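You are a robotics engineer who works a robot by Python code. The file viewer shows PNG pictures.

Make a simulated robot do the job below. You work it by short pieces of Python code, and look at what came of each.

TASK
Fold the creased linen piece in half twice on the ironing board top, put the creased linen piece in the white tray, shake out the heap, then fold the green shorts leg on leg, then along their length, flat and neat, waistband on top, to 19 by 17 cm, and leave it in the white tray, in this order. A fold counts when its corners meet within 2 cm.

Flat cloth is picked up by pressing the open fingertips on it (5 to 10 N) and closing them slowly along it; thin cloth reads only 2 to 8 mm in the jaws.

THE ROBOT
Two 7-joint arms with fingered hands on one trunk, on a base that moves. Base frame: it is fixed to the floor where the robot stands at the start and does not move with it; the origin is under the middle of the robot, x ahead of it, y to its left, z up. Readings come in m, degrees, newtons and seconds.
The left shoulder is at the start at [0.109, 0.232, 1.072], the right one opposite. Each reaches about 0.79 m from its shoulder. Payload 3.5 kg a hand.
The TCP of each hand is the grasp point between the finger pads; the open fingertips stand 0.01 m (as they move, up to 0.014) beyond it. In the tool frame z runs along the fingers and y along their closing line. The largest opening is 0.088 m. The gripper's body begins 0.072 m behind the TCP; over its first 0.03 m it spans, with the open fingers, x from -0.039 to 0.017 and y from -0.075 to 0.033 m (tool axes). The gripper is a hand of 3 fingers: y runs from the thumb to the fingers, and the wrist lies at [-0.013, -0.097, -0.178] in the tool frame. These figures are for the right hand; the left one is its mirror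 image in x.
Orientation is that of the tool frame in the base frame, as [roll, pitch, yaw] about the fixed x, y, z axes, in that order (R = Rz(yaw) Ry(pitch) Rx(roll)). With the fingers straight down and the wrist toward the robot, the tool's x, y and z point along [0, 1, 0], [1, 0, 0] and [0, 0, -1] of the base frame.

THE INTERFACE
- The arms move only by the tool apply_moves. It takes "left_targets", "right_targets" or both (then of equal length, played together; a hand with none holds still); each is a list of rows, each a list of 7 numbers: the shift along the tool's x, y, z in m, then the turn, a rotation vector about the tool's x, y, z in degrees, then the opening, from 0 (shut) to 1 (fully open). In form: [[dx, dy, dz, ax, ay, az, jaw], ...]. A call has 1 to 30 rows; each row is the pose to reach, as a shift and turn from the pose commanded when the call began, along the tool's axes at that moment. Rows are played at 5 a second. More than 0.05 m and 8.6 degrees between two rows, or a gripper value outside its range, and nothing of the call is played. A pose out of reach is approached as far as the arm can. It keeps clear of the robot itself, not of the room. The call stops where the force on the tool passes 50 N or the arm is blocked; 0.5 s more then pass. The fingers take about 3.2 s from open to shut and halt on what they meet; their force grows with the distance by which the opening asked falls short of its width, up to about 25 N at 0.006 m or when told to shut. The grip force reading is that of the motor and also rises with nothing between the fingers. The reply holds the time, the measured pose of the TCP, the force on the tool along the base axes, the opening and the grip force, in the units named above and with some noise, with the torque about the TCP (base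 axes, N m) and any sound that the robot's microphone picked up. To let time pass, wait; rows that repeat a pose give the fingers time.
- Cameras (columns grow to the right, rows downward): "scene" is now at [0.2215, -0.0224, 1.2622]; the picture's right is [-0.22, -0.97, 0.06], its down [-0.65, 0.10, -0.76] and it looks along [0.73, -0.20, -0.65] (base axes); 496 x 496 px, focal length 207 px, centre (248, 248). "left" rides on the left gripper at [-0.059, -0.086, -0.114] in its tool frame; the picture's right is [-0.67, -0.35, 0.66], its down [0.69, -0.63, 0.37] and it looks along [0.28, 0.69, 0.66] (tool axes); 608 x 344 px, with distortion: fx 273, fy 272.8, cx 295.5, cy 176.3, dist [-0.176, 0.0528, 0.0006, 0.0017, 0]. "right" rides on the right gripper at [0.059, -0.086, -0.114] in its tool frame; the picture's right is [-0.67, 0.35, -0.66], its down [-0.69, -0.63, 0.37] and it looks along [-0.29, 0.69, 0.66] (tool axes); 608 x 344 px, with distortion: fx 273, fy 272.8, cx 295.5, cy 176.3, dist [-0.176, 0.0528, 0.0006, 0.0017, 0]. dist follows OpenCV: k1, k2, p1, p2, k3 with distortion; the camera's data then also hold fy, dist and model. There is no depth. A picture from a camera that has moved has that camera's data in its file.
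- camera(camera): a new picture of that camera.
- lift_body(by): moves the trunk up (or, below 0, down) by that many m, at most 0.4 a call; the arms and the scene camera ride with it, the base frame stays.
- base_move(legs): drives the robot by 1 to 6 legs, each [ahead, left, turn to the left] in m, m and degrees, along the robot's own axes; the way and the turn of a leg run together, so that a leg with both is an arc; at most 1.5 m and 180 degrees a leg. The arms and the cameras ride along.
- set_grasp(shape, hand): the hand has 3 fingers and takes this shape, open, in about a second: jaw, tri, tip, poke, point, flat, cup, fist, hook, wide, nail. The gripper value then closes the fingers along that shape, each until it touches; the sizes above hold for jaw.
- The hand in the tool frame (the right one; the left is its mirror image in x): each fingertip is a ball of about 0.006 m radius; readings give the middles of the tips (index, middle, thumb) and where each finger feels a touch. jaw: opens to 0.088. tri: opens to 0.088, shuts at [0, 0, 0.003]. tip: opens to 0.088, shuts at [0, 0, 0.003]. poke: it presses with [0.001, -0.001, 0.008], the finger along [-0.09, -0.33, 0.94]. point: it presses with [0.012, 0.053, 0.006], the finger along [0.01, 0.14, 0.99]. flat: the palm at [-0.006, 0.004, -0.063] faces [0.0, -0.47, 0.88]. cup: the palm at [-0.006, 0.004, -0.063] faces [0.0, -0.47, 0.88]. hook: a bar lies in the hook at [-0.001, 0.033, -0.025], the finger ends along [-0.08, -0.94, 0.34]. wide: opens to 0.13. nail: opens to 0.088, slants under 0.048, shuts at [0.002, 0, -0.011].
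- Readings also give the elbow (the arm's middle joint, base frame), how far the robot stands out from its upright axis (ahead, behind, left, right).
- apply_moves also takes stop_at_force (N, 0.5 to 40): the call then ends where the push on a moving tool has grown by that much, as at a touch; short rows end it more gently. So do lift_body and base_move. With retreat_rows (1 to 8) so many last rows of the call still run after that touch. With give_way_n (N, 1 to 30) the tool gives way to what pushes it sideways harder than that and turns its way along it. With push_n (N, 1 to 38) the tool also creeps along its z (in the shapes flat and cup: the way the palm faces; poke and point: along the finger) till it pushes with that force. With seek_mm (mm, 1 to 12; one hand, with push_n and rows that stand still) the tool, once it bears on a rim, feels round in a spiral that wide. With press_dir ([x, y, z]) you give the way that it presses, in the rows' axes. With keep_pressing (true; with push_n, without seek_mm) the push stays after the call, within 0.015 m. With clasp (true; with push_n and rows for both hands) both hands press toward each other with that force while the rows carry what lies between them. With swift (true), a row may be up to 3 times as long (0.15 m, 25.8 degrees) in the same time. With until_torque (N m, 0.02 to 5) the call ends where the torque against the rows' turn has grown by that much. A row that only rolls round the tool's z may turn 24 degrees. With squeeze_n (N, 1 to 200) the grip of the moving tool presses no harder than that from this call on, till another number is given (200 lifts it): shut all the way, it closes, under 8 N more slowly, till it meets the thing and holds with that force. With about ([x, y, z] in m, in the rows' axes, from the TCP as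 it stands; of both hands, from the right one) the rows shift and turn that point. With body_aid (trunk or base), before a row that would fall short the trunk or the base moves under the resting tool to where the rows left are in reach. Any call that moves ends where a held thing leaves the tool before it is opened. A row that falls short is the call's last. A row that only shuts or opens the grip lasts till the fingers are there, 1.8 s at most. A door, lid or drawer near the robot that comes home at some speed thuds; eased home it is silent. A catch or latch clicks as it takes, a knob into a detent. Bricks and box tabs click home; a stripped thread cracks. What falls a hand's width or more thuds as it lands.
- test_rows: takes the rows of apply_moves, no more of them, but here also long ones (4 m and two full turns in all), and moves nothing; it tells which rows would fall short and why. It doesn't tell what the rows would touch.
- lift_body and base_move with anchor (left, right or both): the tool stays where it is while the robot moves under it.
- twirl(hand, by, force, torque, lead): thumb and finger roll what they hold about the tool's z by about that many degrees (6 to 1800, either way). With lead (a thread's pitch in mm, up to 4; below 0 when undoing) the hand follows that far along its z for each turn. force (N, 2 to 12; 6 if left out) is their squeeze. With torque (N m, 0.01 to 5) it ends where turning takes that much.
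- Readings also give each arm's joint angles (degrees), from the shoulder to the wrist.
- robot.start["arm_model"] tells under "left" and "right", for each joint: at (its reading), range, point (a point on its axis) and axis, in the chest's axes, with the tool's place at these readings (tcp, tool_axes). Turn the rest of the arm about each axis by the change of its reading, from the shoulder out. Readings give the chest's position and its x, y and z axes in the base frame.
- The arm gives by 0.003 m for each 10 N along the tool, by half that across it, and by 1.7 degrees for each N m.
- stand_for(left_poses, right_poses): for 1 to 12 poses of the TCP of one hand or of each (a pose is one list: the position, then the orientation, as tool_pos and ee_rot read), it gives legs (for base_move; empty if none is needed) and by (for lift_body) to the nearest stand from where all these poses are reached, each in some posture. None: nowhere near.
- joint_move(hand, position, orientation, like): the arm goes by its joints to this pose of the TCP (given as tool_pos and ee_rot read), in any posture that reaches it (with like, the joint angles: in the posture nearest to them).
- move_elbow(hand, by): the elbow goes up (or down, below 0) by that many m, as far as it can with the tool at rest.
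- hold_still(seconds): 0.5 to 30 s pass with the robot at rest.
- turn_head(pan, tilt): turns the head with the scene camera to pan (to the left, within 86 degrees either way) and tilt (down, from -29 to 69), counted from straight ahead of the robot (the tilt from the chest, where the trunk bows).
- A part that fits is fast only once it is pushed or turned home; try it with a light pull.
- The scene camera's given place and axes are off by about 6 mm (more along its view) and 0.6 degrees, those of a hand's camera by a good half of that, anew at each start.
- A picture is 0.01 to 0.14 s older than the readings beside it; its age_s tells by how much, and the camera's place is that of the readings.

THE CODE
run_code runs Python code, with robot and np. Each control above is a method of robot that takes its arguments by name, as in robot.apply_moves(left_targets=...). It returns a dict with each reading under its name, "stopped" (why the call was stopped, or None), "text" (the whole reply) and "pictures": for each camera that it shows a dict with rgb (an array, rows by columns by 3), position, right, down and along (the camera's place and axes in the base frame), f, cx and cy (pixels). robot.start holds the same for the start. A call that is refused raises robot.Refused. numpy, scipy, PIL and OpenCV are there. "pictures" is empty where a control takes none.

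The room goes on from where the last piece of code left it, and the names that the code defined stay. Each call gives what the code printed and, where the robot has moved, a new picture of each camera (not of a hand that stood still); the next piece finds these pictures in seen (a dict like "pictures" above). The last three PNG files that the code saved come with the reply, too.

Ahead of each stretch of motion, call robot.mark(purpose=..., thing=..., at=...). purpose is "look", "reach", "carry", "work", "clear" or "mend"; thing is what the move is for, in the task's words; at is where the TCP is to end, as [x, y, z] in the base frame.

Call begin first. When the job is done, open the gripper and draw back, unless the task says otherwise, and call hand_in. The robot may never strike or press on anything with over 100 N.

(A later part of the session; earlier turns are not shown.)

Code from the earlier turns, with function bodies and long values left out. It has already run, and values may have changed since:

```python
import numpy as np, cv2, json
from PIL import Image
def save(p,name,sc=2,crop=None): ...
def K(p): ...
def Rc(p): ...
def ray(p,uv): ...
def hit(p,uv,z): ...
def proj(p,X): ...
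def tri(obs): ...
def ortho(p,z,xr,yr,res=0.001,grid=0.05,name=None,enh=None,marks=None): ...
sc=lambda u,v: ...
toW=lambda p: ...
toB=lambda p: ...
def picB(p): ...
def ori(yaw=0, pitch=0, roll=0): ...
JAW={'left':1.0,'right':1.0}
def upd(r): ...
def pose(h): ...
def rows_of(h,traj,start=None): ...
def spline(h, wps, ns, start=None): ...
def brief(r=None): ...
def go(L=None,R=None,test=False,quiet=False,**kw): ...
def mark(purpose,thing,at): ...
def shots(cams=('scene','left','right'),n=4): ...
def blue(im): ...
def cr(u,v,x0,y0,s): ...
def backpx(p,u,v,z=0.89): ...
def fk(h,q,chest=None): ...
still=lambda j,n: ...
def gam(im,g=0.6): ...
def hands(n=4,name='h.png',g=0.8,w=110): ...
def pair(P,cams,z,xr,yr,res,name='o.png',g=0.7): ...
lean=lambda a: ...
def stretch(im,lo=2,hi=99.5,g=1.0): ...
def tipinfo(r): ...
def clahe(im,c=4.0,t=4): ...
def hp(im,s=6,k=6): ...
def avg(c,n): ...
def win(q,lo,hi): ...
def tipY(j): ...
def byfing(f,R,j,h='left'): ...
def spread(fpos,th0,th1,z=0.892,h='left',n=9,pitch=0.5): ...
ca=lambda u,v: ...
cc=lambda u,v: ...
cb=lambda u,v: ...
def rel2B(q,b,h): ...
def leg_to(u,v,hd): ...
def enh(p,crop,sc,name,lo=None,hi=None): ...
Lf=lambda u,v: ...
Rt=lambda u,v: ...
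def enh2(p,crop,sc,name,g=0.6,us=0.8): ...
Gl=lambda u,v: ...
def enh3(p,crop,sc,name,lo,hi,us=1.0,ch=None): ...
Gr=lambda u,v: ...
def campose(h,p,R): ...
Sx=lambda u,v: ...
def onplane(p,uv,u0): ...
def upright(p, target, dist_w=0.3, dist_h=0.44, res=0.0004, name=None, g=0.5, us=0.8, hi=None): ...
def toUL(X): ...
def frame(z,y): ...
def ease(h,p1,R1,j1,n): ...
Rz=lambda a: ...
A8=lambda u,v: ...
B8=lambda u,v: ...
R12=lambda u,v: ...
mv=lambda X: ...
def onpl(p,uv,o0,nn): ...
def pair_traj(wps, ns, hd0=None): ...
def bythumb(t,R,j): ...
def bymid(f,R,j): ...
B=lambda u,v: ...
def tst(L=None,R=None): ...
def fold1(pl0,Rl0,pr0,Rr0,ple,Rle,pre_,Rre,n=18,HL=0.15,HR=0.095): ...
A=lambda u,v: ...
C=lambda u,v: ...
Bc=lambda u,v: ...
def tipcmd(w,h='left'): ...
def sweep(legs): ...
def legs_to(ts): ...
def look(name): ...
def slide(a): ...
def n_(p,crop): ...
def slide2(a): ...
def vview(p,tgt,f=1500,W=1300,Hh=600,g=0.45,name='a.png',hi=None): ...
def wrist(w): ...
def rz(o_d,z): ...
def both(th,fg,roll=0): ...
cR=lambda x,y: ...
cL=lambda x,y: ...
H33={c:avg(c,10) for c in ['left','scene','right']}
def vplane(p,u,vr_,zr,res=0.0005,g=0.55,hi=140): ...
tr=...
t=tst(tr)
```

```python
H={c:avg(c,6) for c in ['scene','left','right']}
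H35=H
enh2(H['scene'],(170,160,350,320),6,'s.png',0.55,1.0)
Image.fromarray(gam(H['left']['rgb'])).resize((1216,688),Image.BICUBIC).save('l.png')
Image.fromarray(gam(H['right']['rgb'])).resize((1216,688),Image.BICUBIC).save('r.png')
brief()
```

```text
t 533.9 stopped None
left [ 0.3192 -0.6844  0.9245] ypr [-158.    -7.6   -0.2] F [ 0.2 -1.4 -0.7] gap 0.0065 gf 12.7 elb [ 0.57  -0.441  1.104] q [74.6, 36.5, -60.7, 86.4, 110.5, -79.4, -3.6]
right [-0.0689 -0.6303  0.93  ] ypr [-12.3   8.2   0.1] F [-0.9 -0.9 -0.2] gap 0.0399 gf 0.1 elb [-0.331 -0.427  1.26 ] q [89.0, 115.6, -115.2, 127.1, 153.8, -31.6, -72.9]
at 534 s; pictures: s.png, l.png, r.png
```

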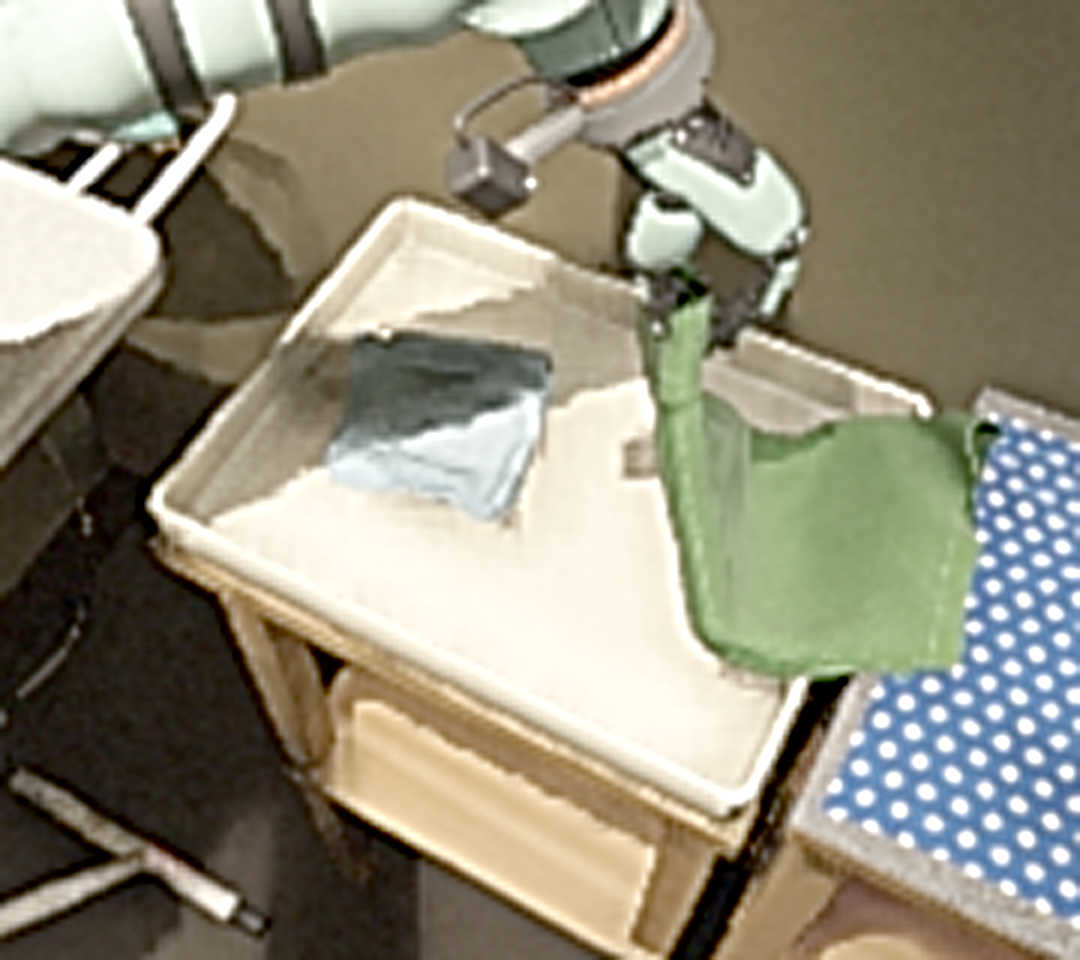

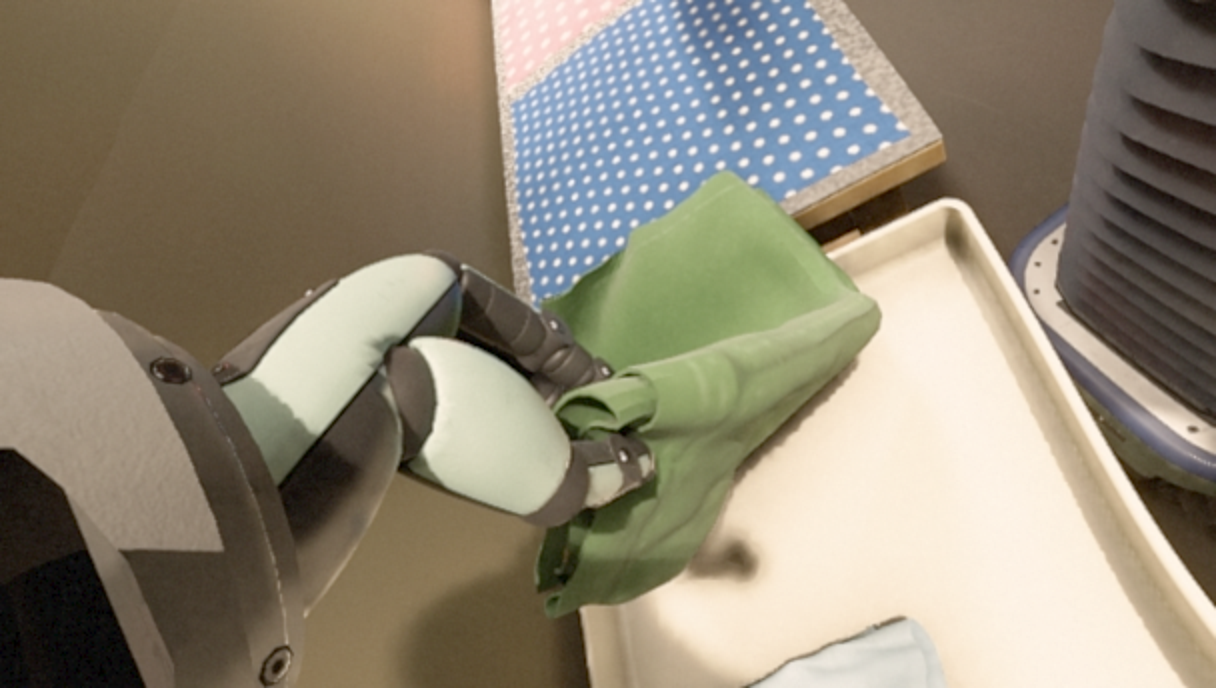

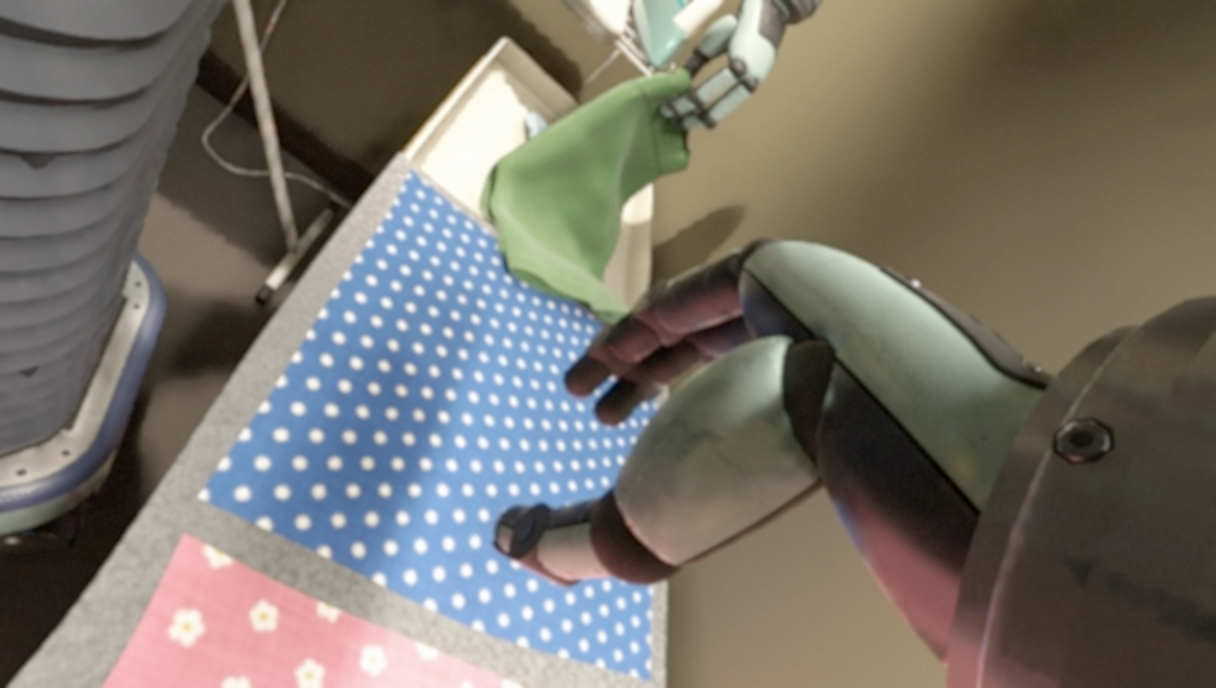

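```python
mark('carry','green shorts',(0.385,-0.658,0.885))
L=ease('left',(0.385,-0.658,0.885),ori(-158,-13,0),0.0,9)
print(tst(L), wrist(L[-1]))
r=go(L); print('leant' in r['text'])
H={c:avg(c,6) for c in ['scene','left','right']}
H36=H
enh2(H['scene'],(170,160,350,320),6,'s.png',0.55,1.0)
Image.fromarray(gam(H['left']['rgb'])).resize((1216,688),Image.BICUBIC).save('l.png')
vview(H['right'],(0.25,-0.68,0.80),f=1000,W=1100,Hh=700,name='r.png',g=0.6)
```

```text
every row is in reach |  [ 0.44037601 -0.64964759  1.08025812]
t 536.1 stopped None
left [ 0.3855 -0.658   0.8857] ypr [-157.9  -13.2    0.3] F [-0.1 -2.5 -0.5] gap 0.0065 gf 13.3 elb [ 0.603 -0.409  1.094] q [69.4, 43.7, -62.1, 90.3, 108.9, -80.7, -7.1]
right [-0.0686 -0.6302  0.9301] ypr [-12.3   8.2   0.1] F [-0.9 -0.7 -0.2] gap 0.0399 gf 0.1 elb [-0.331 -0.427  1.26 ] q [89.0, 115.6, -115.3, 127.1, 153.8, -31.6, -72.9]
False
at 536 s; pictures: scene, left, s.png, l.png, r.png
```

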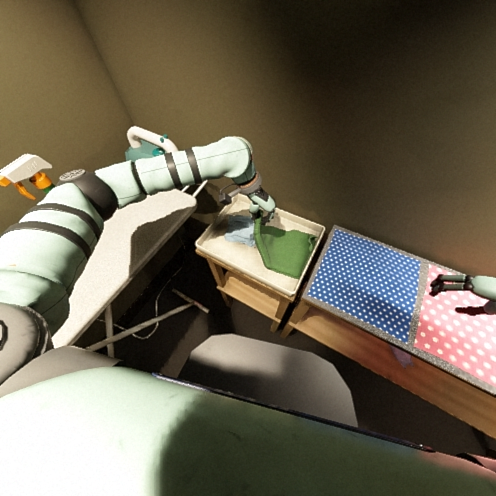

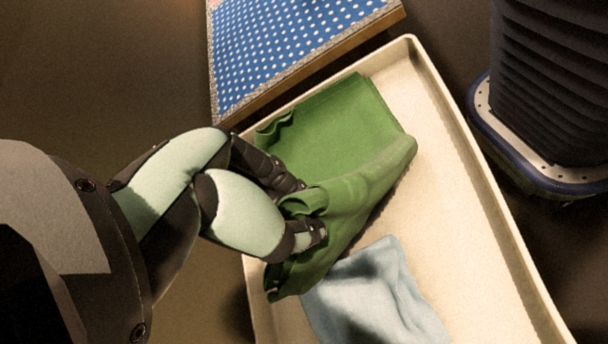

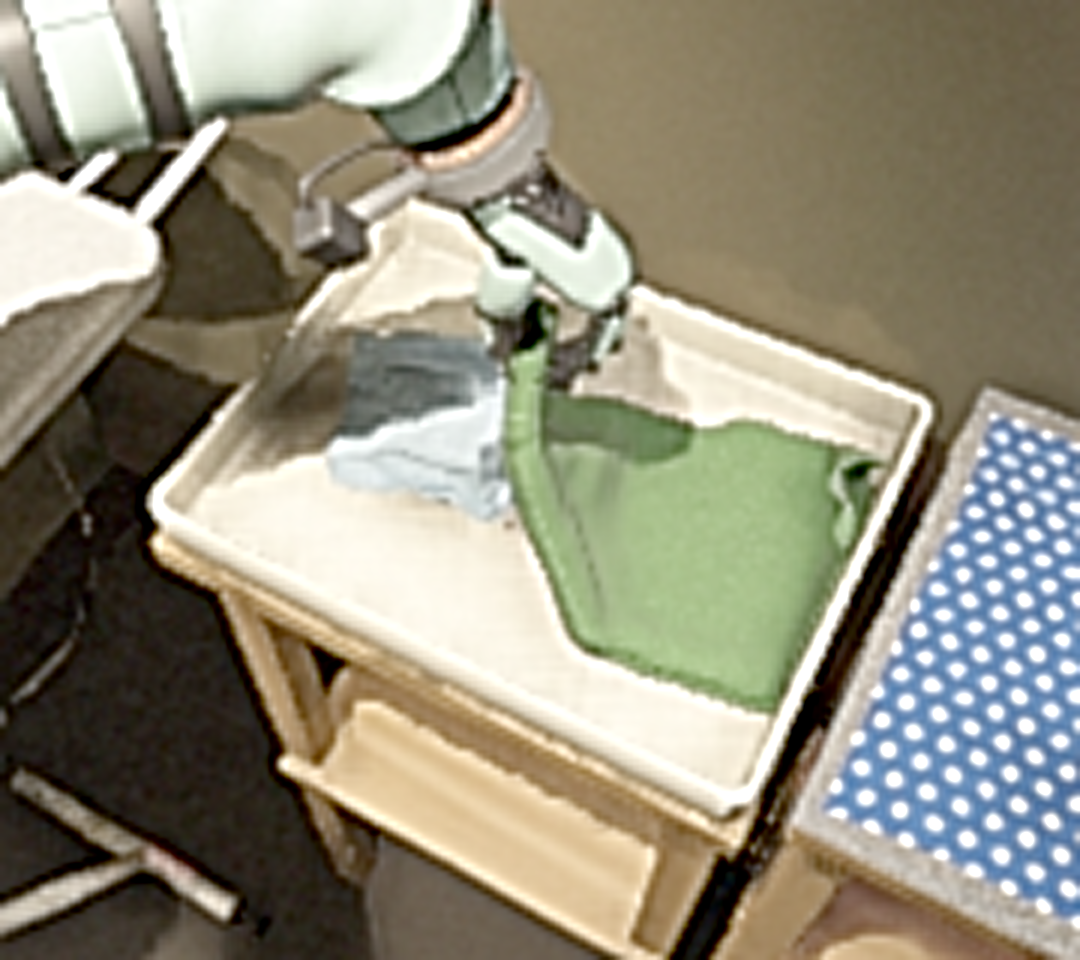

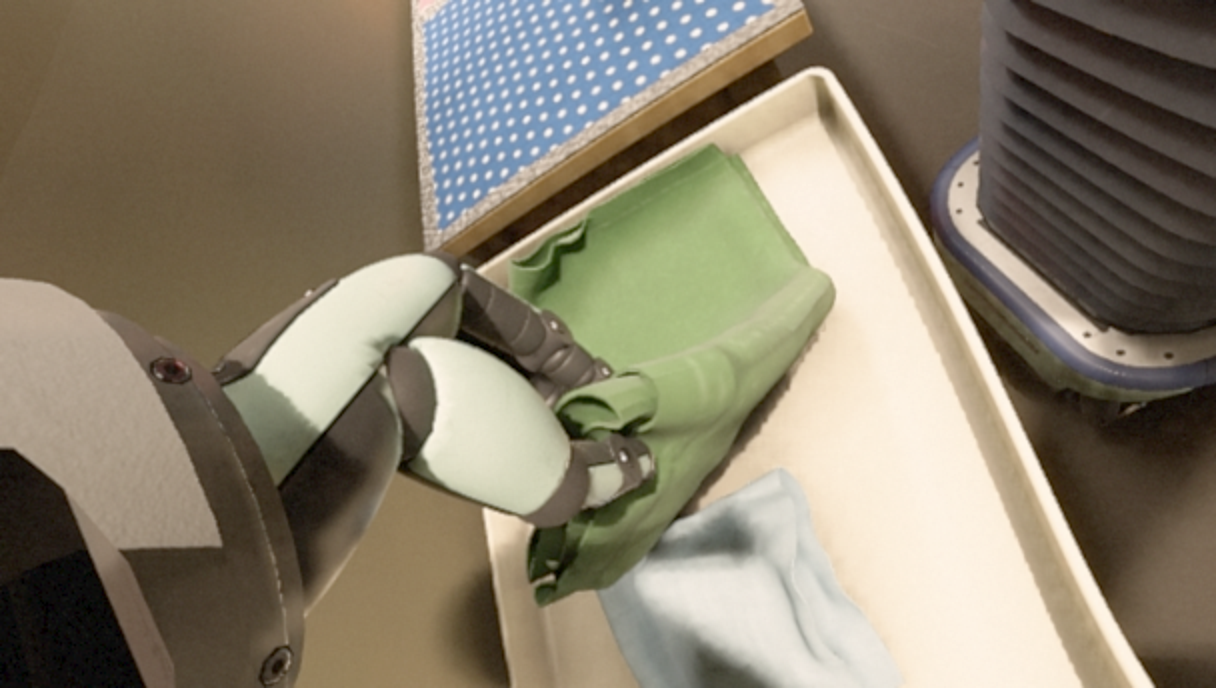

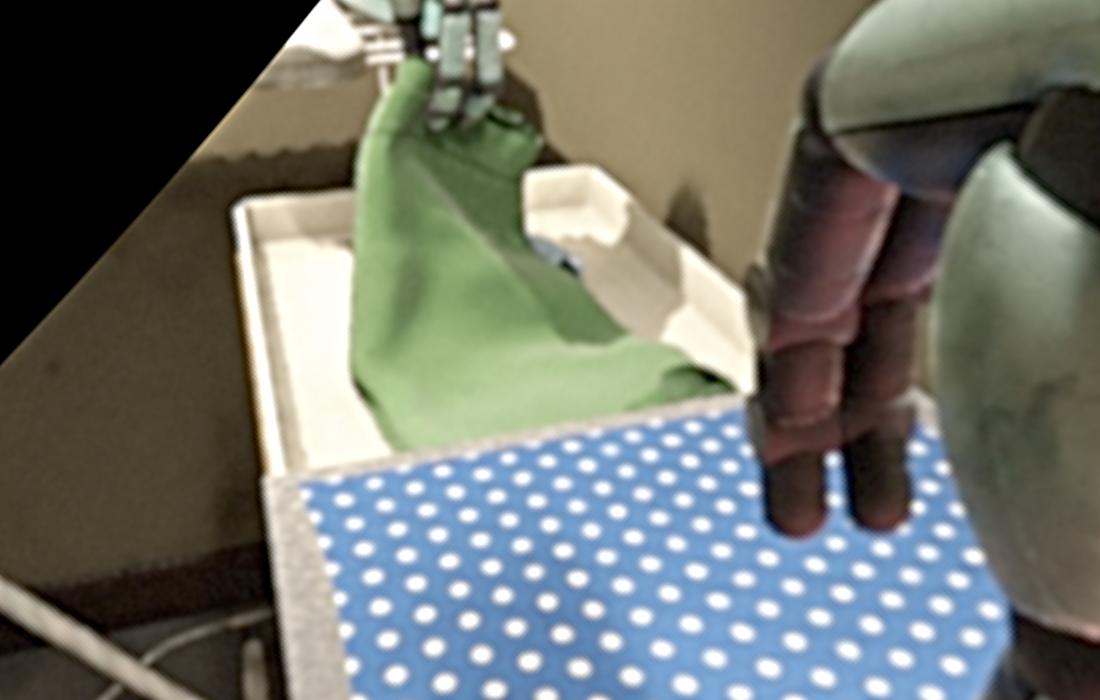

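```python
ray=vview(H36['left'],(0.225,-0.69,0.758),f=1700,W=1400,Hh=700,name='a.png',g=0.6)
a=ortho(H36['scene'],0.755,(0.18,0.46),(-0.84,-0.54),res=0.0005,grid=0.02,enh=gam)
b=ortho(H36['left'],0.755,(0.18,0.46),(-0.84,-0.54),res=0.0005,grid=0.02,enh=gam)
save(np.hstack([a,b]),'o.png',1)
```

```text
at 536 s; pictures: a.png, o.png
```

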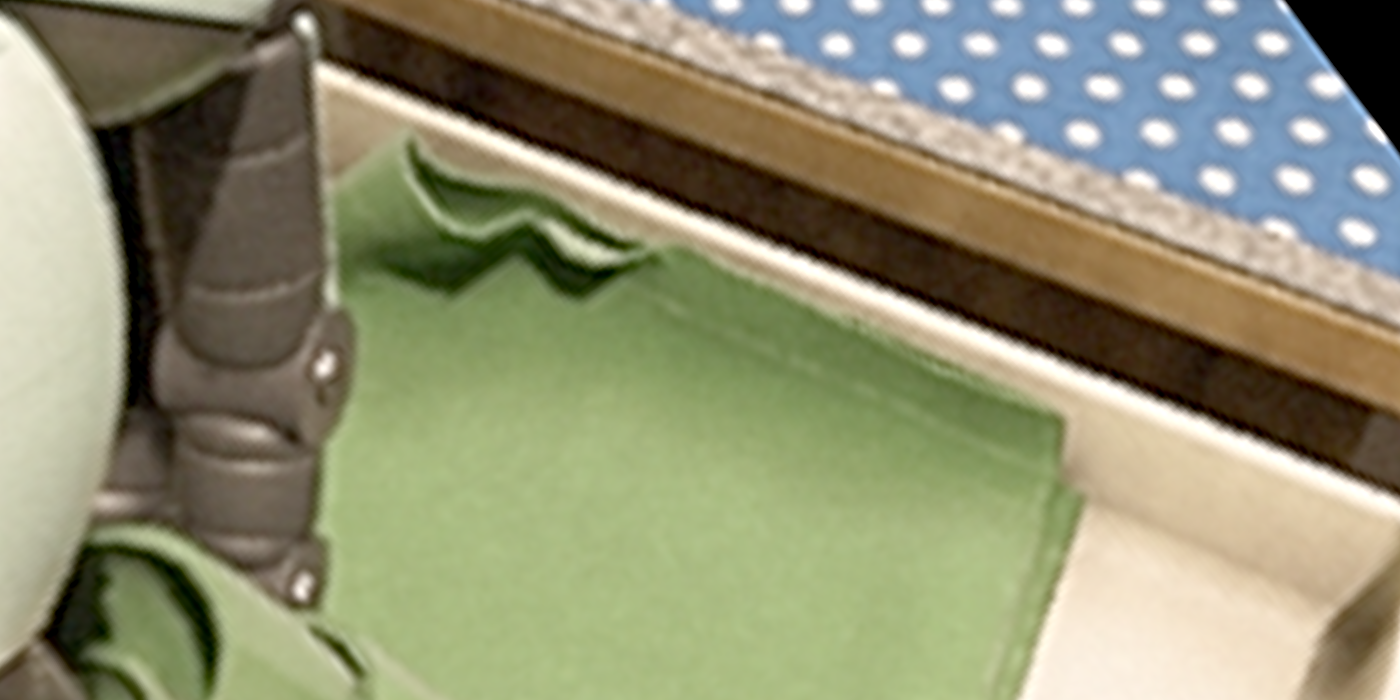

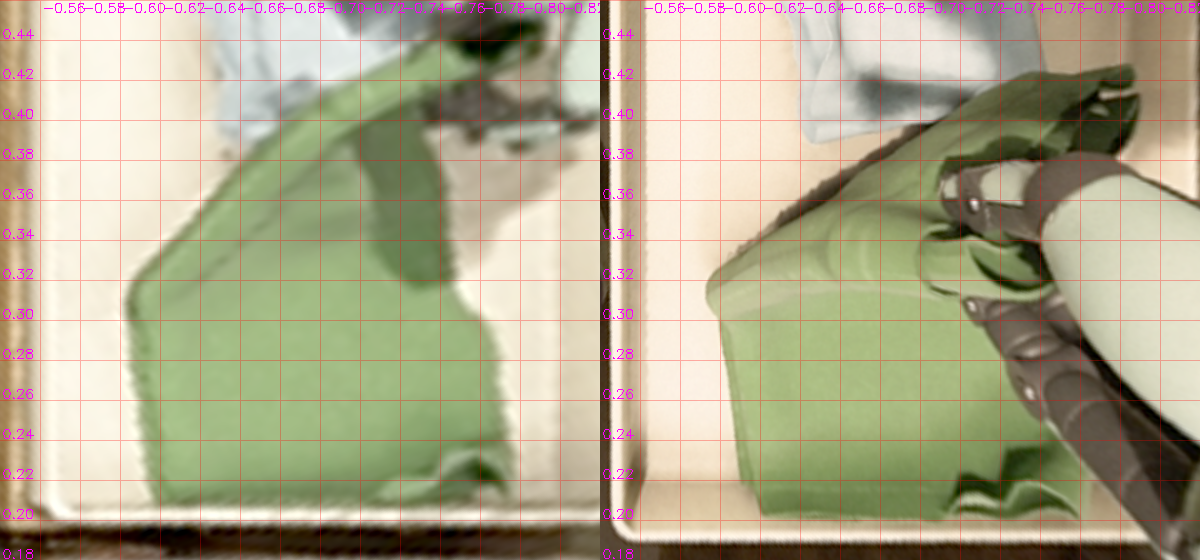

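```python
mark('carry','green shorts',(0.415,-0.642,0.882))
L=ease('left',(0.415,-0.642,0.882),ori(-162,-15,0),0.0,5)
print(tst(L), wrist(L[-1]))
r=go(L); print('leant' in r['text'])
def look2(name,tgt=(0.235,-0.69,0.755),f=1700):
    H={c:avg(c,6) for c in ['scene','left']}
    globals()[name]=H
    ray=vview(H['left'],tgt,f=f,W=1400,Hh=700,name='a.png',g=0.6)
    a=ortho(H['scene'],0.755,(0.18,0.46),(-0.84,-0.54),res=0.0005,grid=0.02,enh=gam)
    b=ortho(H['left'],0.755,(0.18,0.46),(-0.84,-0.54),res=0.0005,grid=0.02,enh=gam)
    save(np.hstack([a,b]),'o.png',1)
    enh2(H['scene'],(190,180,330,300),8,'s.png',0.55,1.0)
    return ray
ray=look2('H37')
```

```text
every row is in reach |  [ 0.4643113  -0.6396468   1.07904024]
t 537.5 stopped None
left [ 0.4154 -0.6425  0.8815] ypr [-1.621e+02 -1.500e+01 -1.000e-01] F [-0.3 -1.4 -0.7] gap 0.0063 gf 12.8 elb [ 0.618 -0.395  1.096] q [67.9, 47.4, -61.8, 91.6, 112.1, -83.4, -12.7]
right [-0.0685 -0.6302  0.9302] ypr [-12.3   8.2   0.1] F [-0.9 -0.7 -0.1] gap 0.0399 gf 0.0 elb [-0.331 -0.427  1.26 ] q [89.0, 115.6, -115.3, 127.1, 153.8, -31.6, -72.9]
False
at 538 s; pictures: scene, left, a.png, o.png, s.png
```

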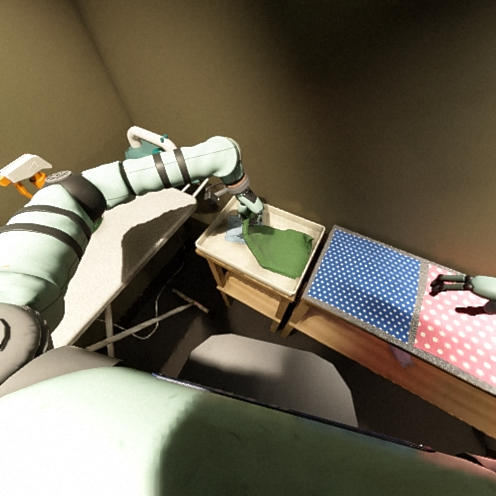

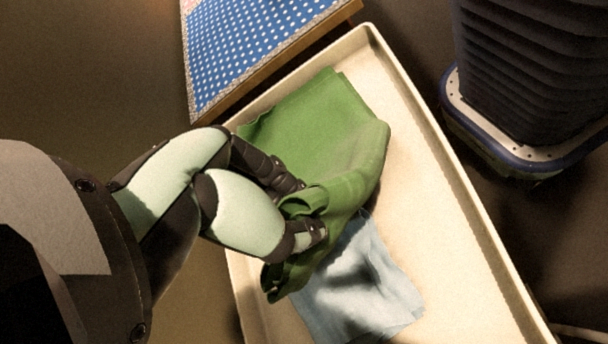

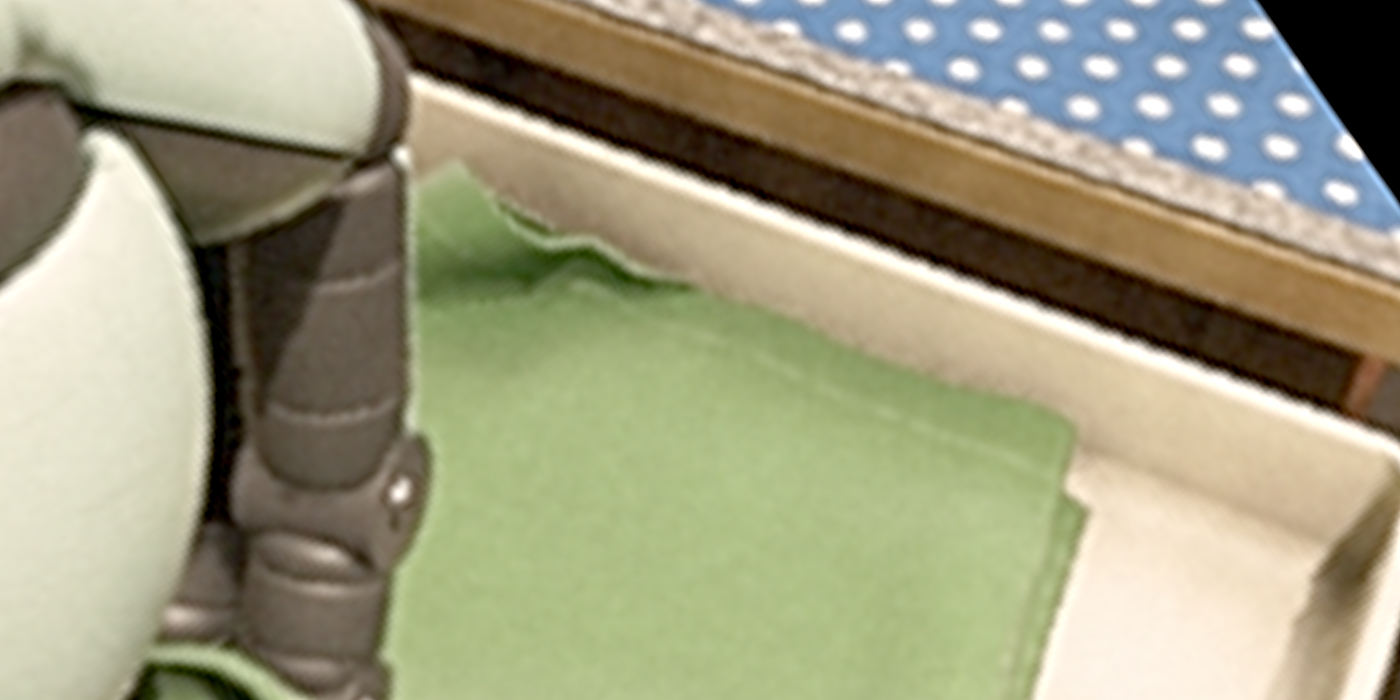

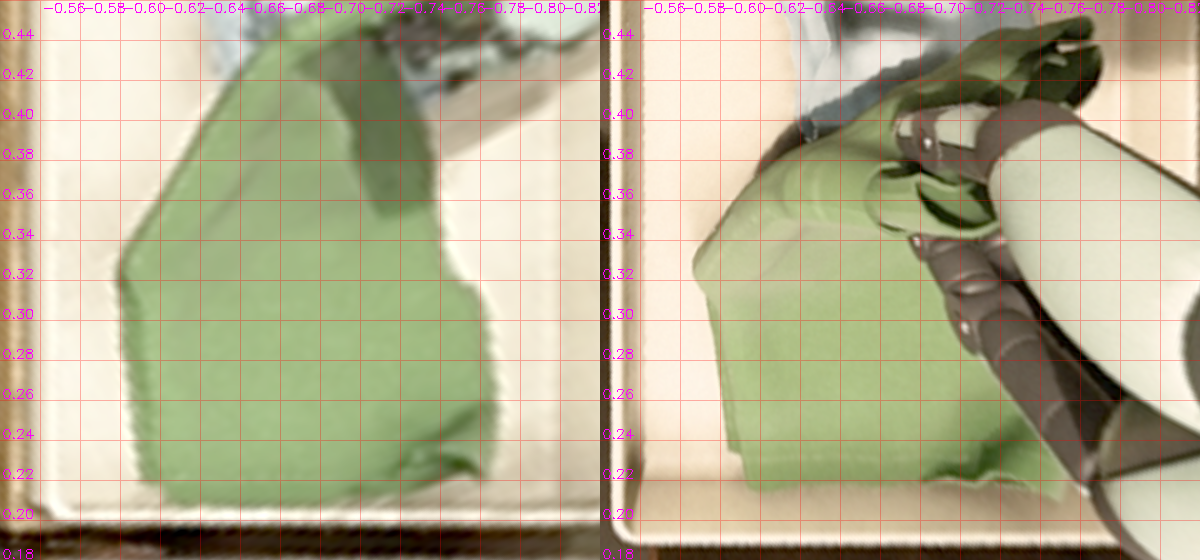

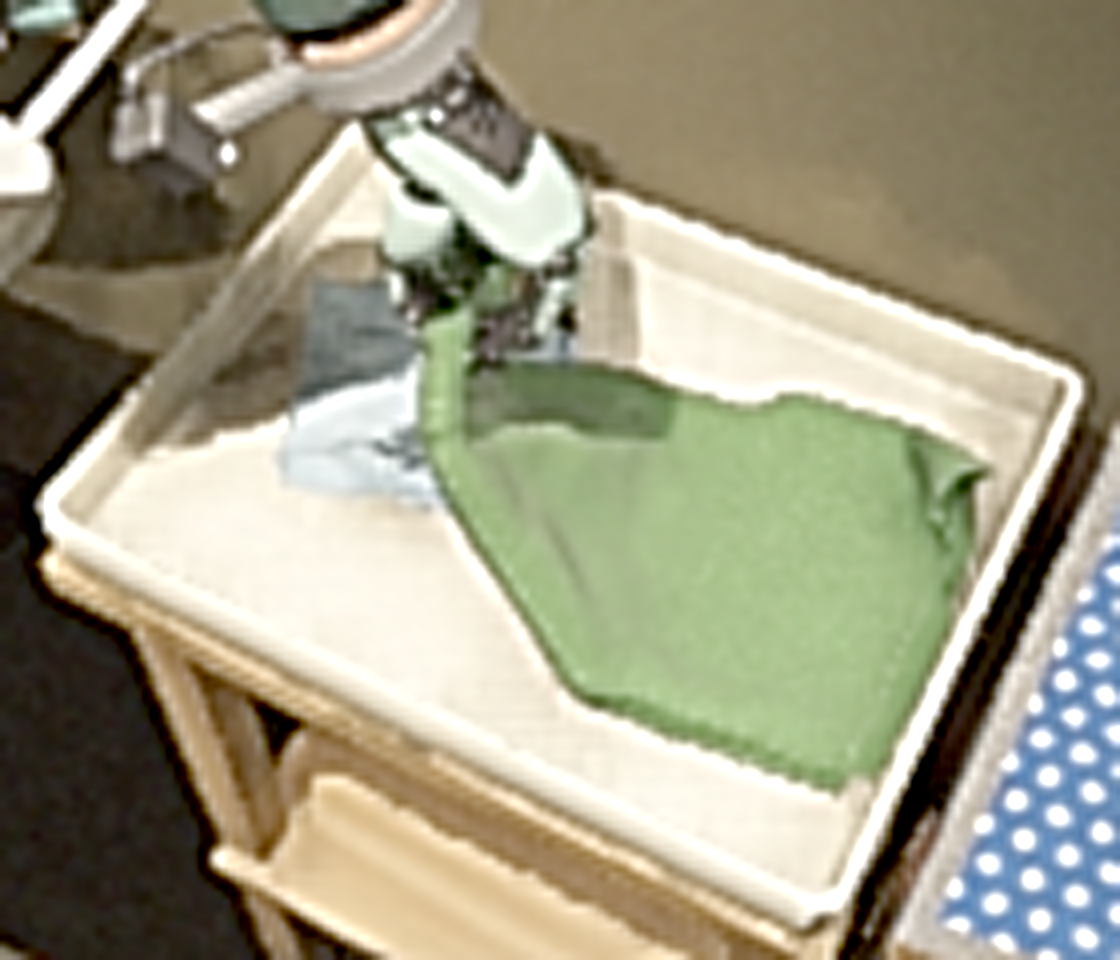

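```python
def rayp(p,P):
    o=np.array(p['position']); return (o,np.array(P)-o)
def tri2(rs):
    A=np.zeros((3,3)); b=np.zeros(3)
    for o,d in rs:
        d=d/np.linalg.norm(d); M=np.eye(3)-np.outer(d,d); A+=M; b+=M@o
    x=np.linalg.solve(A,b); return x.round(4),[round(float(np.linalg.norm(np.cross(x-o,d/np.linalg.norm(d)))),4) for o,d in rs]
print(H37['scene']['position'],H37['left']['position'])
print(tri2([rayp(H37['scene'],(0.222+0.004,-0.762+0.005,0.755)),ray(460,160)]))
print(tri2([rayp(H37['scene'],(0.208+0.004,-0.603+0.005,0.755)),ray(1072,420)]))
print(tri2([rayp(H37['scene'],(0.219+0.004,-0.592+0.005,0.755)),ray(1087,510)]))
HR=avg('right',6)
r2=vview(HR,(0.25,-0.72,0.78),f=1800,W=1300,Hh=700,name='r.png',g=0.6)
r3=vview(H37['scene'],(0.25,-0.72,0.755),f=4500,W=1200,Hh=800,name='s.png',g=0.6,hi=160)
```

```text
[ 0.20655719 -0.32962745  1.3549    ] [ 0.44788195 -0.56969673  1.0137    ]
(array([ 0.2258, -0.7515,  0.7705]), [0.0045, 0.0045])
(array([ 0.2102, -0.6102,  0.7448]), [0.0072, 0.0072])
(array([ 0.2219, -0.6018,  0.7345]), [0.0058, 0.0058])
at 538 s; pictures: r.png, s.png
```

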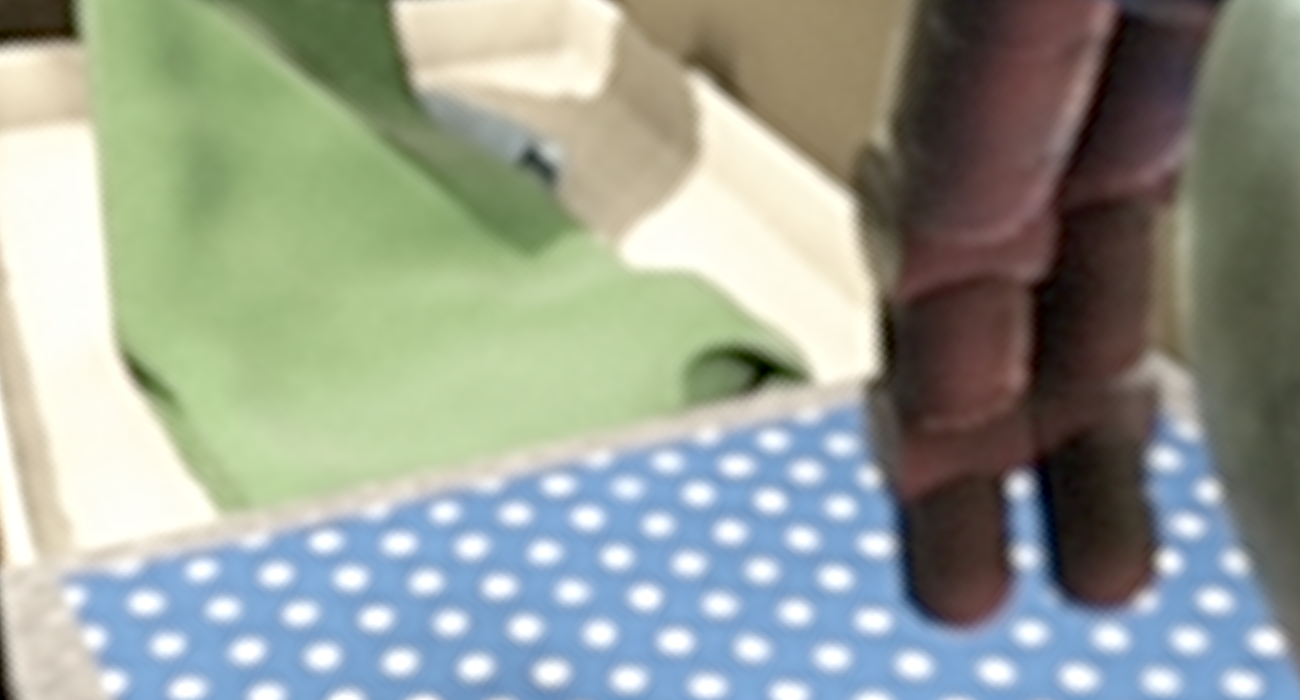

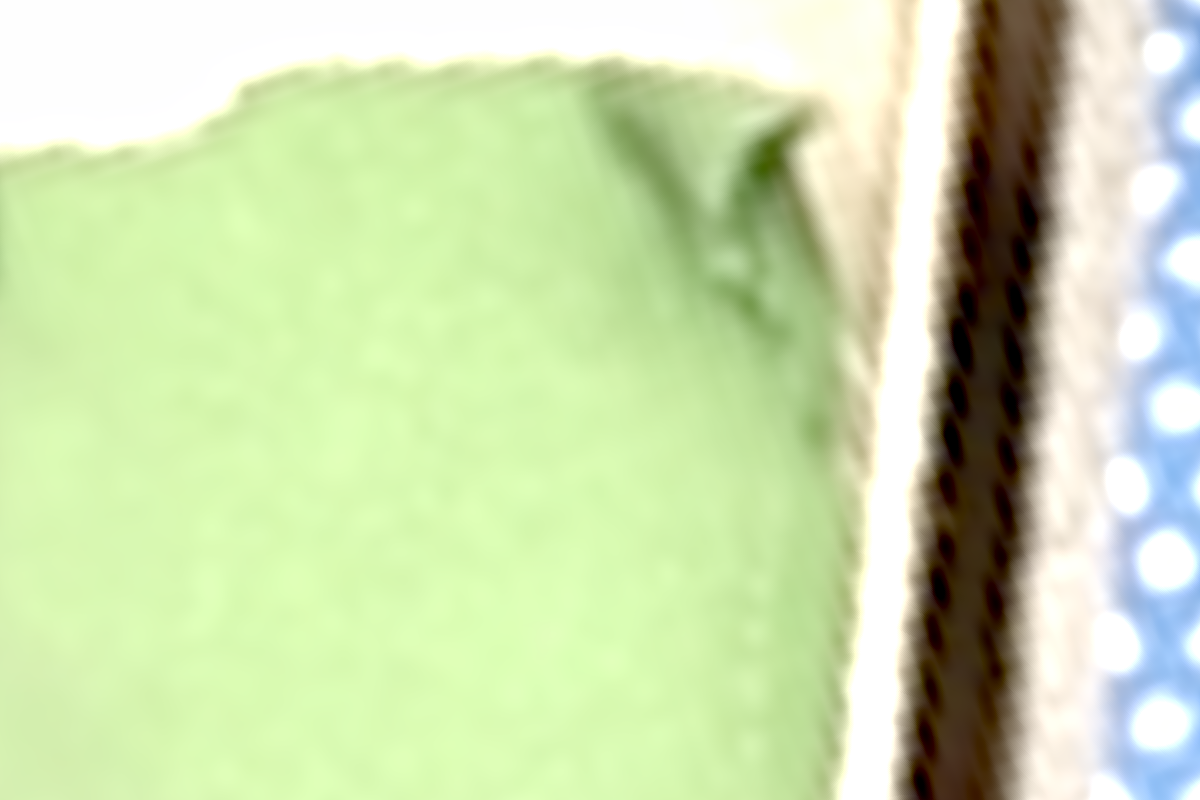

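```python
T=np.array([0.228,-0.755,0.752]); res=[]
for yaw in range(-50,11,10):
  for pit in range(-10,41,10):
    for rol in (-20,-10,0,10):
      R=ori(yaw,pit,rol)
      for cu in np.arange(0.10,0.23,0.02):
        for cv in np.arange(-0.74,-0.58,0.02):
          for cz in (0.90,0.92,0.94):
            c=np.array([cu,cv,cz]); p=c-R@np.array([0.059,-0.086,-0.114])
            if p[2]<0.825 or p[0]>0.25 or p[1]<-0.79: continue
            if (p+R@np.array([-0.013,-0.097,-0.178]))[1]<-0.74: continue
            s=(0.19-T[0])/(cu-T[0]) if cu<0.19 else 1
            if cu<0.19 and T[2]+s*(cz-T[2])<0.803: continue
            q=campose('right',p,R); uv=proj(q,[T,T+[0.05,-0.02,0],T+[0,0.1,0]])
            if not all((30<x<245 and 25<y<320) or (30<x<500 and 20<y<95) for x,y in uv[:2]): continue
            d=c-T; el=np.degrees(np.arctan2(d[2],np.hypot(d[0],d[1])))
            res.append((round(np.linalg.norm(d)+0.002*el,3),round(el),yaw,pit,rol,p.round(3),c.round(2),uv.round(0).tolist()))
res.sort(key=lambda x:x[0])
for x in res[:25]: print(x)
print(len(res))
```

```text
(np.float64(0.291), 54, -30, 20, -10, array([ 0.241, -0.785,  0.834]), array([ 0.18, -0.66,  0.9 ]), [[149.0, 283.0], [176.0, 218.0], [-10000.0, -10000.0]])
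(np.float64(0.291), 54, -20, 10, -20, array([ 0.241, -0.783,  0.829]), array([ 0.18, -0.66,  0.9 ]), [[150.0, 245.0], [192.0, 190.0], [-103.0, 145.0]])
(np.float64(0.292), 51, -50, 10, -20, array([ 0.192, -0.777,  0.829]), array([ 0.2 , -0.64,  0.9 ]), [[155.0, 189.0], [171.0, 122.0], [-156.0, 194.0]])
(np.float64(0.292), 52, -50, 10, -20, array([ 0.212, -0.777,  0.829]), array([ 0.22, -0.64,  0.9 ]), [[159.0, 220.0], [173.0, 148.0], [-167.0, 266.0]])
(np.float64(0.292), 51, -50, 20, -20, array([ 0.199, -0.785,  0.848]), array([ 0.2 , -0.64,  0.9 ]), [[114.0, 223.0], [127.0, 151.0], [-10000.0, -10000.0]])
(np.float64(0.292), 52, -50, 20, -20, array([ 0.219, -0.785,  0.848]), array([ 0.22, -0.64,  0.9 ]), [[121.0, 256.0], [131.0, 178.0], [-10000.0, -10000.0]])
(np.float64(0.292), 51, -50, 20, -10, array([ 0.215, -0.779,  0.834]), array([ 0.2 , -0.64,  0.9 ]), [[155.0, 256.0], [160.0, 186.0], [-10000.0, -10000.0]])
(np.float64(0.292), 52, -50, 20, -10, array([ 0.235, -0.779,  0.834]), array([ 0.22, -0.64,  0.9 ]), [[164.0, 287.0], [167.0, 211.0], [-10000.0, -10000.0]])
(np.float64(0.292), 51, -50, 30, -10, array([ 0.221, -0.786,  0.855]), array([ 0.2 , -0.64,  0.9 ]), [[118.0, 298.0], [121.0, 222.0], [-10000.0, -10000.0]])
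(np.float64(0.292), 52, -50, 30, 10, array([ 0.218, -0.789,  0.837]), array([ 0.16, -0.66,  0.9 ]), [[158.0, 305.0], [160.0, 240.0], [-10000.0, -10000.0]])
(np.float64(0.292), 51, -40, 10, -20, array([ 0.216, -0.776,  0.829]), array([ 0.2 , -0.64,  0.9 ]), [[163.0, 221.0], [186.0, 156.0], [-104.0, 202.0]])
(np.float64(0.292), 52, -40, 10, -20, array([ 0.236, -0.776,  0.829]), array([ 0.22, -0.64,  0.9 ]), [[163.0, 252.0], [186.0, 182.0], [-153.0, 274.0]])
(np.float64(0.292), 51, -40, 20, -20, array([ 0.224, -0.783,  0.848]), array([ 0.2 , -0.64,  0.9 ]), [[125.0, 255.0], [145.0, 185.0], [-10000.0, -10000.0]])
(np.float64(0.292), 52, -40, 20, -20, array([ 0.244, -0.783,  0.848]), array([ 0.22, -0.64,  0.9 ]), [[128.0, 289.0], [147.0, 212.0], [-10000.0, -10000.0]])
(np.float64(0.292), 51, -40, 20, -10, array([ 0.239, -0.774,  0.834]), array([ 0.2 , -0.64,  0.9 ]), [[168.0, 286.0], [181.0, 217.0], [-177.0, 345.0]])
(np.float64(0.292), 51, -40, 30, -20, array([ 0.23 , -0.788,  0.868]), array([ 0.2 , -0.64,  0.9 ]), [[85.0, 297.0], [104.0, 220.0], [-10000.0, -10000.0]])
(np.float64(0.292), 52, -40, 30, 0, array([ 0.223, -0.79 ,  0.844]), array([ 0.16, -0.66,  0.9 ]), [[138.0, 298.0], [152.0, 233.0], [-10000.0, -10000.0]])
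(np.float64(0.292), 51, -30, 10, -20, array([ 0.239, -0.772,  0.829]), array([ 0.2 , -0.64,  0.9 ]), [[167.0, 253.0], [197.0, 190.0], [-71.0, 212.0]])
(np.float64(0.292), 51, -30, 20, -20, array([ 0.249, -0.777,  0.848]), array([ 0.2 , -0.64,  0.9 ]), [[132.0, 289.0], [160.0, 220.0], [-10000.0, -10000.0]])
(np.float64(0.292), 52, -30, 20, -10, array([ 0.221, -0.785,  0.834]), array([ 0.16, -0.66,  0.9 ]), [[150.0, 251.0], [176.0, 194.0], [-149.0, 202.0]])
(np.float64(0.292), 52, -30, 30, 10, array([ 0.238, -0.781,  0.837]), array([ 0.14, -0.68,  0.9 ]), [[173.0, 319.0], [194.0, 261.0], [-115.0, 316.0]])
(np.float64(0.292), 52, -20, 10, -20, array([ 0.221, -0.783,  0.829]), array([ 0.16, -0.66,  0.9 ]), [[160.0, 215.0], [199.0, 168.0], [-36.0, 108.0]])
(np.float64(0.292), 52, -20, 20, -20, array([ 0.232, -0.787,  0.848]), array([ 0.16, -0.66,  0.9 ]), [[121.0, 250.0], [160.0, 197.0], [-10000.0, -10000.0]])
(np.float64(0.292), 52, -20, 20, -10, array([ 0.242, -0.773,  0.834]), array([ 0.16, -0.66,  0.9 ]), [[164.0, 281.0], [196.0, 226.0], [-56.0, 210.0]])
(np.float64(0.292), 52, -20, 30, -20, array([ 0.239, -0.789,  0.868]), array([ 0.16, -0.66,  0.9 ]), [[80.0, 292.0], [120.0, 231.0], [-10000.0, -10000.0]])
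2920
at 538 s; pictures: none, as the robot has not moved
```

```python
Rr=ori(-15,10,-15); p=np.array([0.205,-0.765,0.845])
Rw=spline('right',[((0.10,-0.72,0.895),ori(-14,9,-9),0.45),(p,Rr,0.45)],[7,7])
q=campose('right',p,Rr); print(q['position'],proj(q,[T,T+[0,0.15,0]]), p+Rr@np.array([-0.013,-0.097,-0.178]))
print(tst(R=Rw))
```

```text
[ 0.12967044 -0.6552693   0.92347057] [[179.44066561 216.37199331]
 [-93.40672859  44.28372953]] [ 0.09199917 -0.70002656  1.00079238]
every row is in reach |
at 538 s; pictures: scene
```

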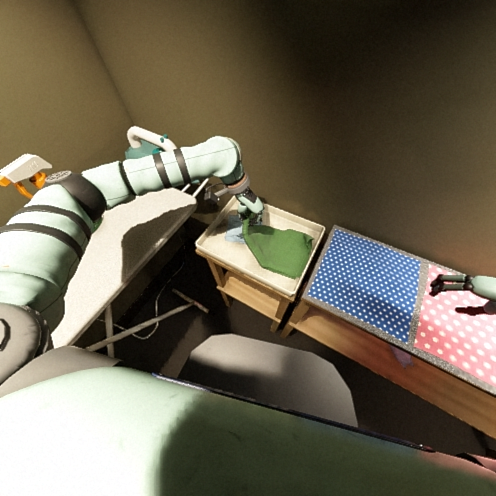

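```python
mark('reach','green shorts',p)
r=go(R=Rw); print('leant' in r['text'])
HR38=avg('right',8)
r2=vview(HR38,(0.235,-0.73,0.755),f=1500,W=1400,Hh=800,name='r.png',g=0.55)
```

```text
t 541.3 stopped None
left [ 0.4163 -0.6425  0.8813] ypr [-1.621e+02 -1.500e+01 -1.000e-01] F [ 0.7 -0.2  0.1] gap 0.0063 gf 13.0 elb [ 0.618 -0.394  1.097] q [67.8, 47.4, -61.8, 91.8, 111.9, -83.3, -12.5]
right [ 0.2051 -0.7635  0.8437] ypr [-14.9   9.9 -14.8] F [-1.4 -1.9 -1.2] gap 0.0399 gf 0.0 elb [-0.043 -0.642  1.251] q [108.1, 41.8, -140.4, 100.5, 137.7, 28.0, -49.7]
False
at 541 s; pictures: scene, right, r.png
```

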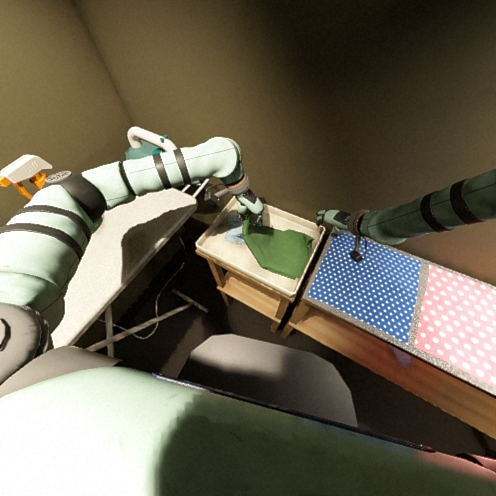

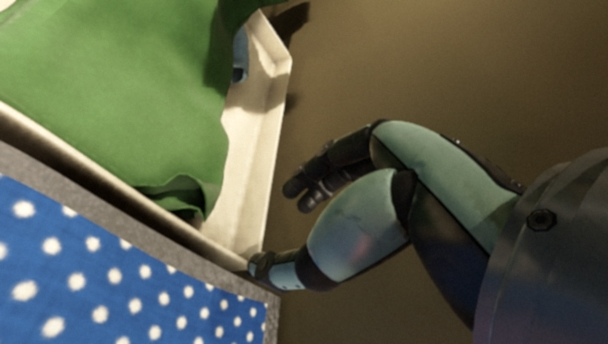

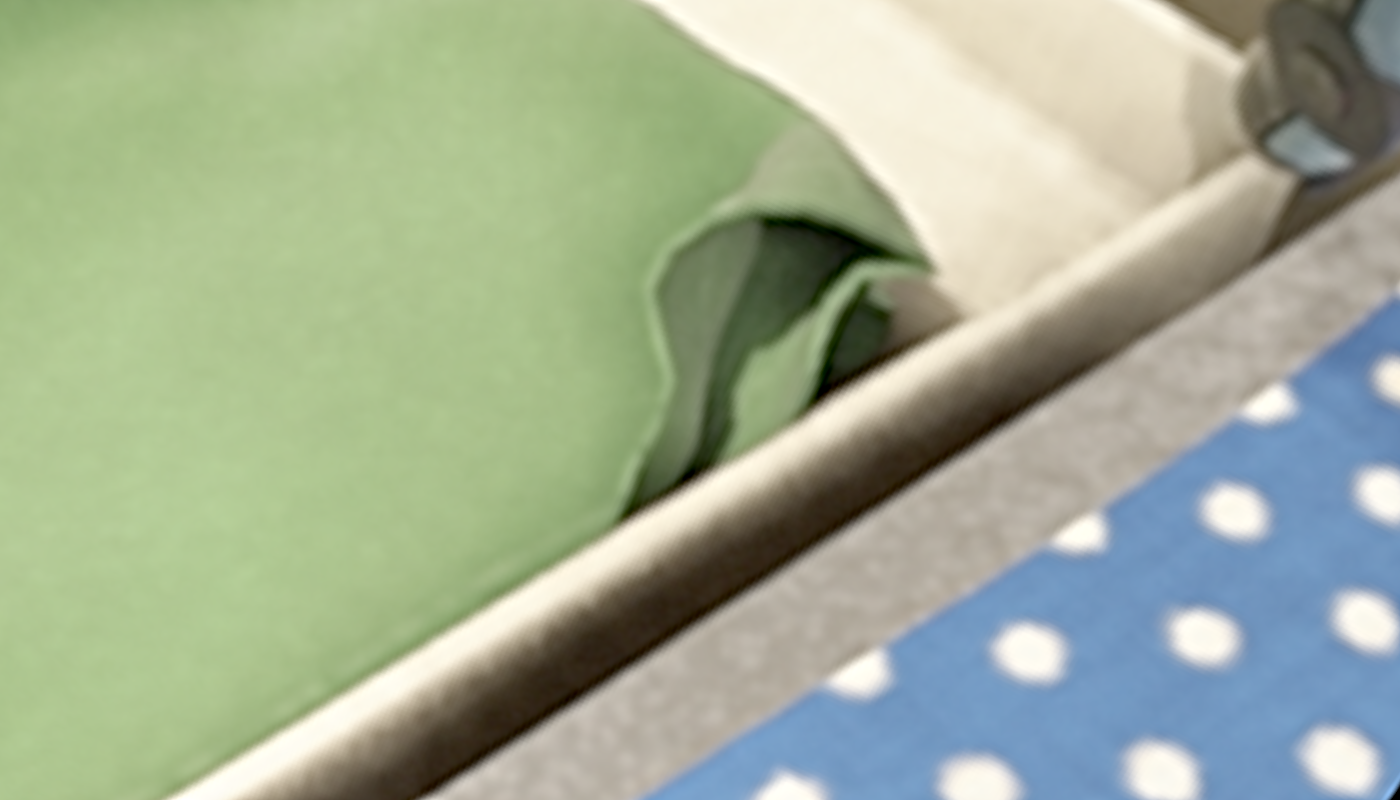

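```python
print(rz(r2(885,315),0.75),rz(r2(888,348),0.75))
print(tri2([r2(932,270),ray(460,160)]))
print(tri2([r2(655,290),ray(550,245)]),tri2([r2(750,212),ray(520,228)]))
for xy in [(640,0),(750,70),(830,130),(900,210)]: print(xy,rz(r2(*xy),0.755))
r4=vview(HR38,(0.235,-0.755,0.755),f=3200,W=1400,Hh=900,name='r.png',g=0.5,hi=90)
b=ortho(HR38,0.755,(0.18,0.46),(-0.84,-0.54),res=0.0004,grid=0.02,enh=gam,name='o.png')
```

```text
[ 0.235 -0.765  0.75 ] [ 0.23  -0.761  0.75 ]
(array([ 0.2236, -0.7588,  0.7716]), [0.002, 0.002])
(array([ 0.24  , -0.7246,  0.7748]), [0.0021, 0.0021]) (array([ 0.2395, -0.7359,  0.7783]), [0.0065, 0.0065])
(640, 0) [ 0.314 -0.774  0.755]
(750, 70) [ 0.288 -0.778  0.755]
(830, 130) [ 0.268 -0.78   0.755]
(900, 210) [ 0.247 -0.777  0.755]
at 541 s; pictures: r.png, o.png
```

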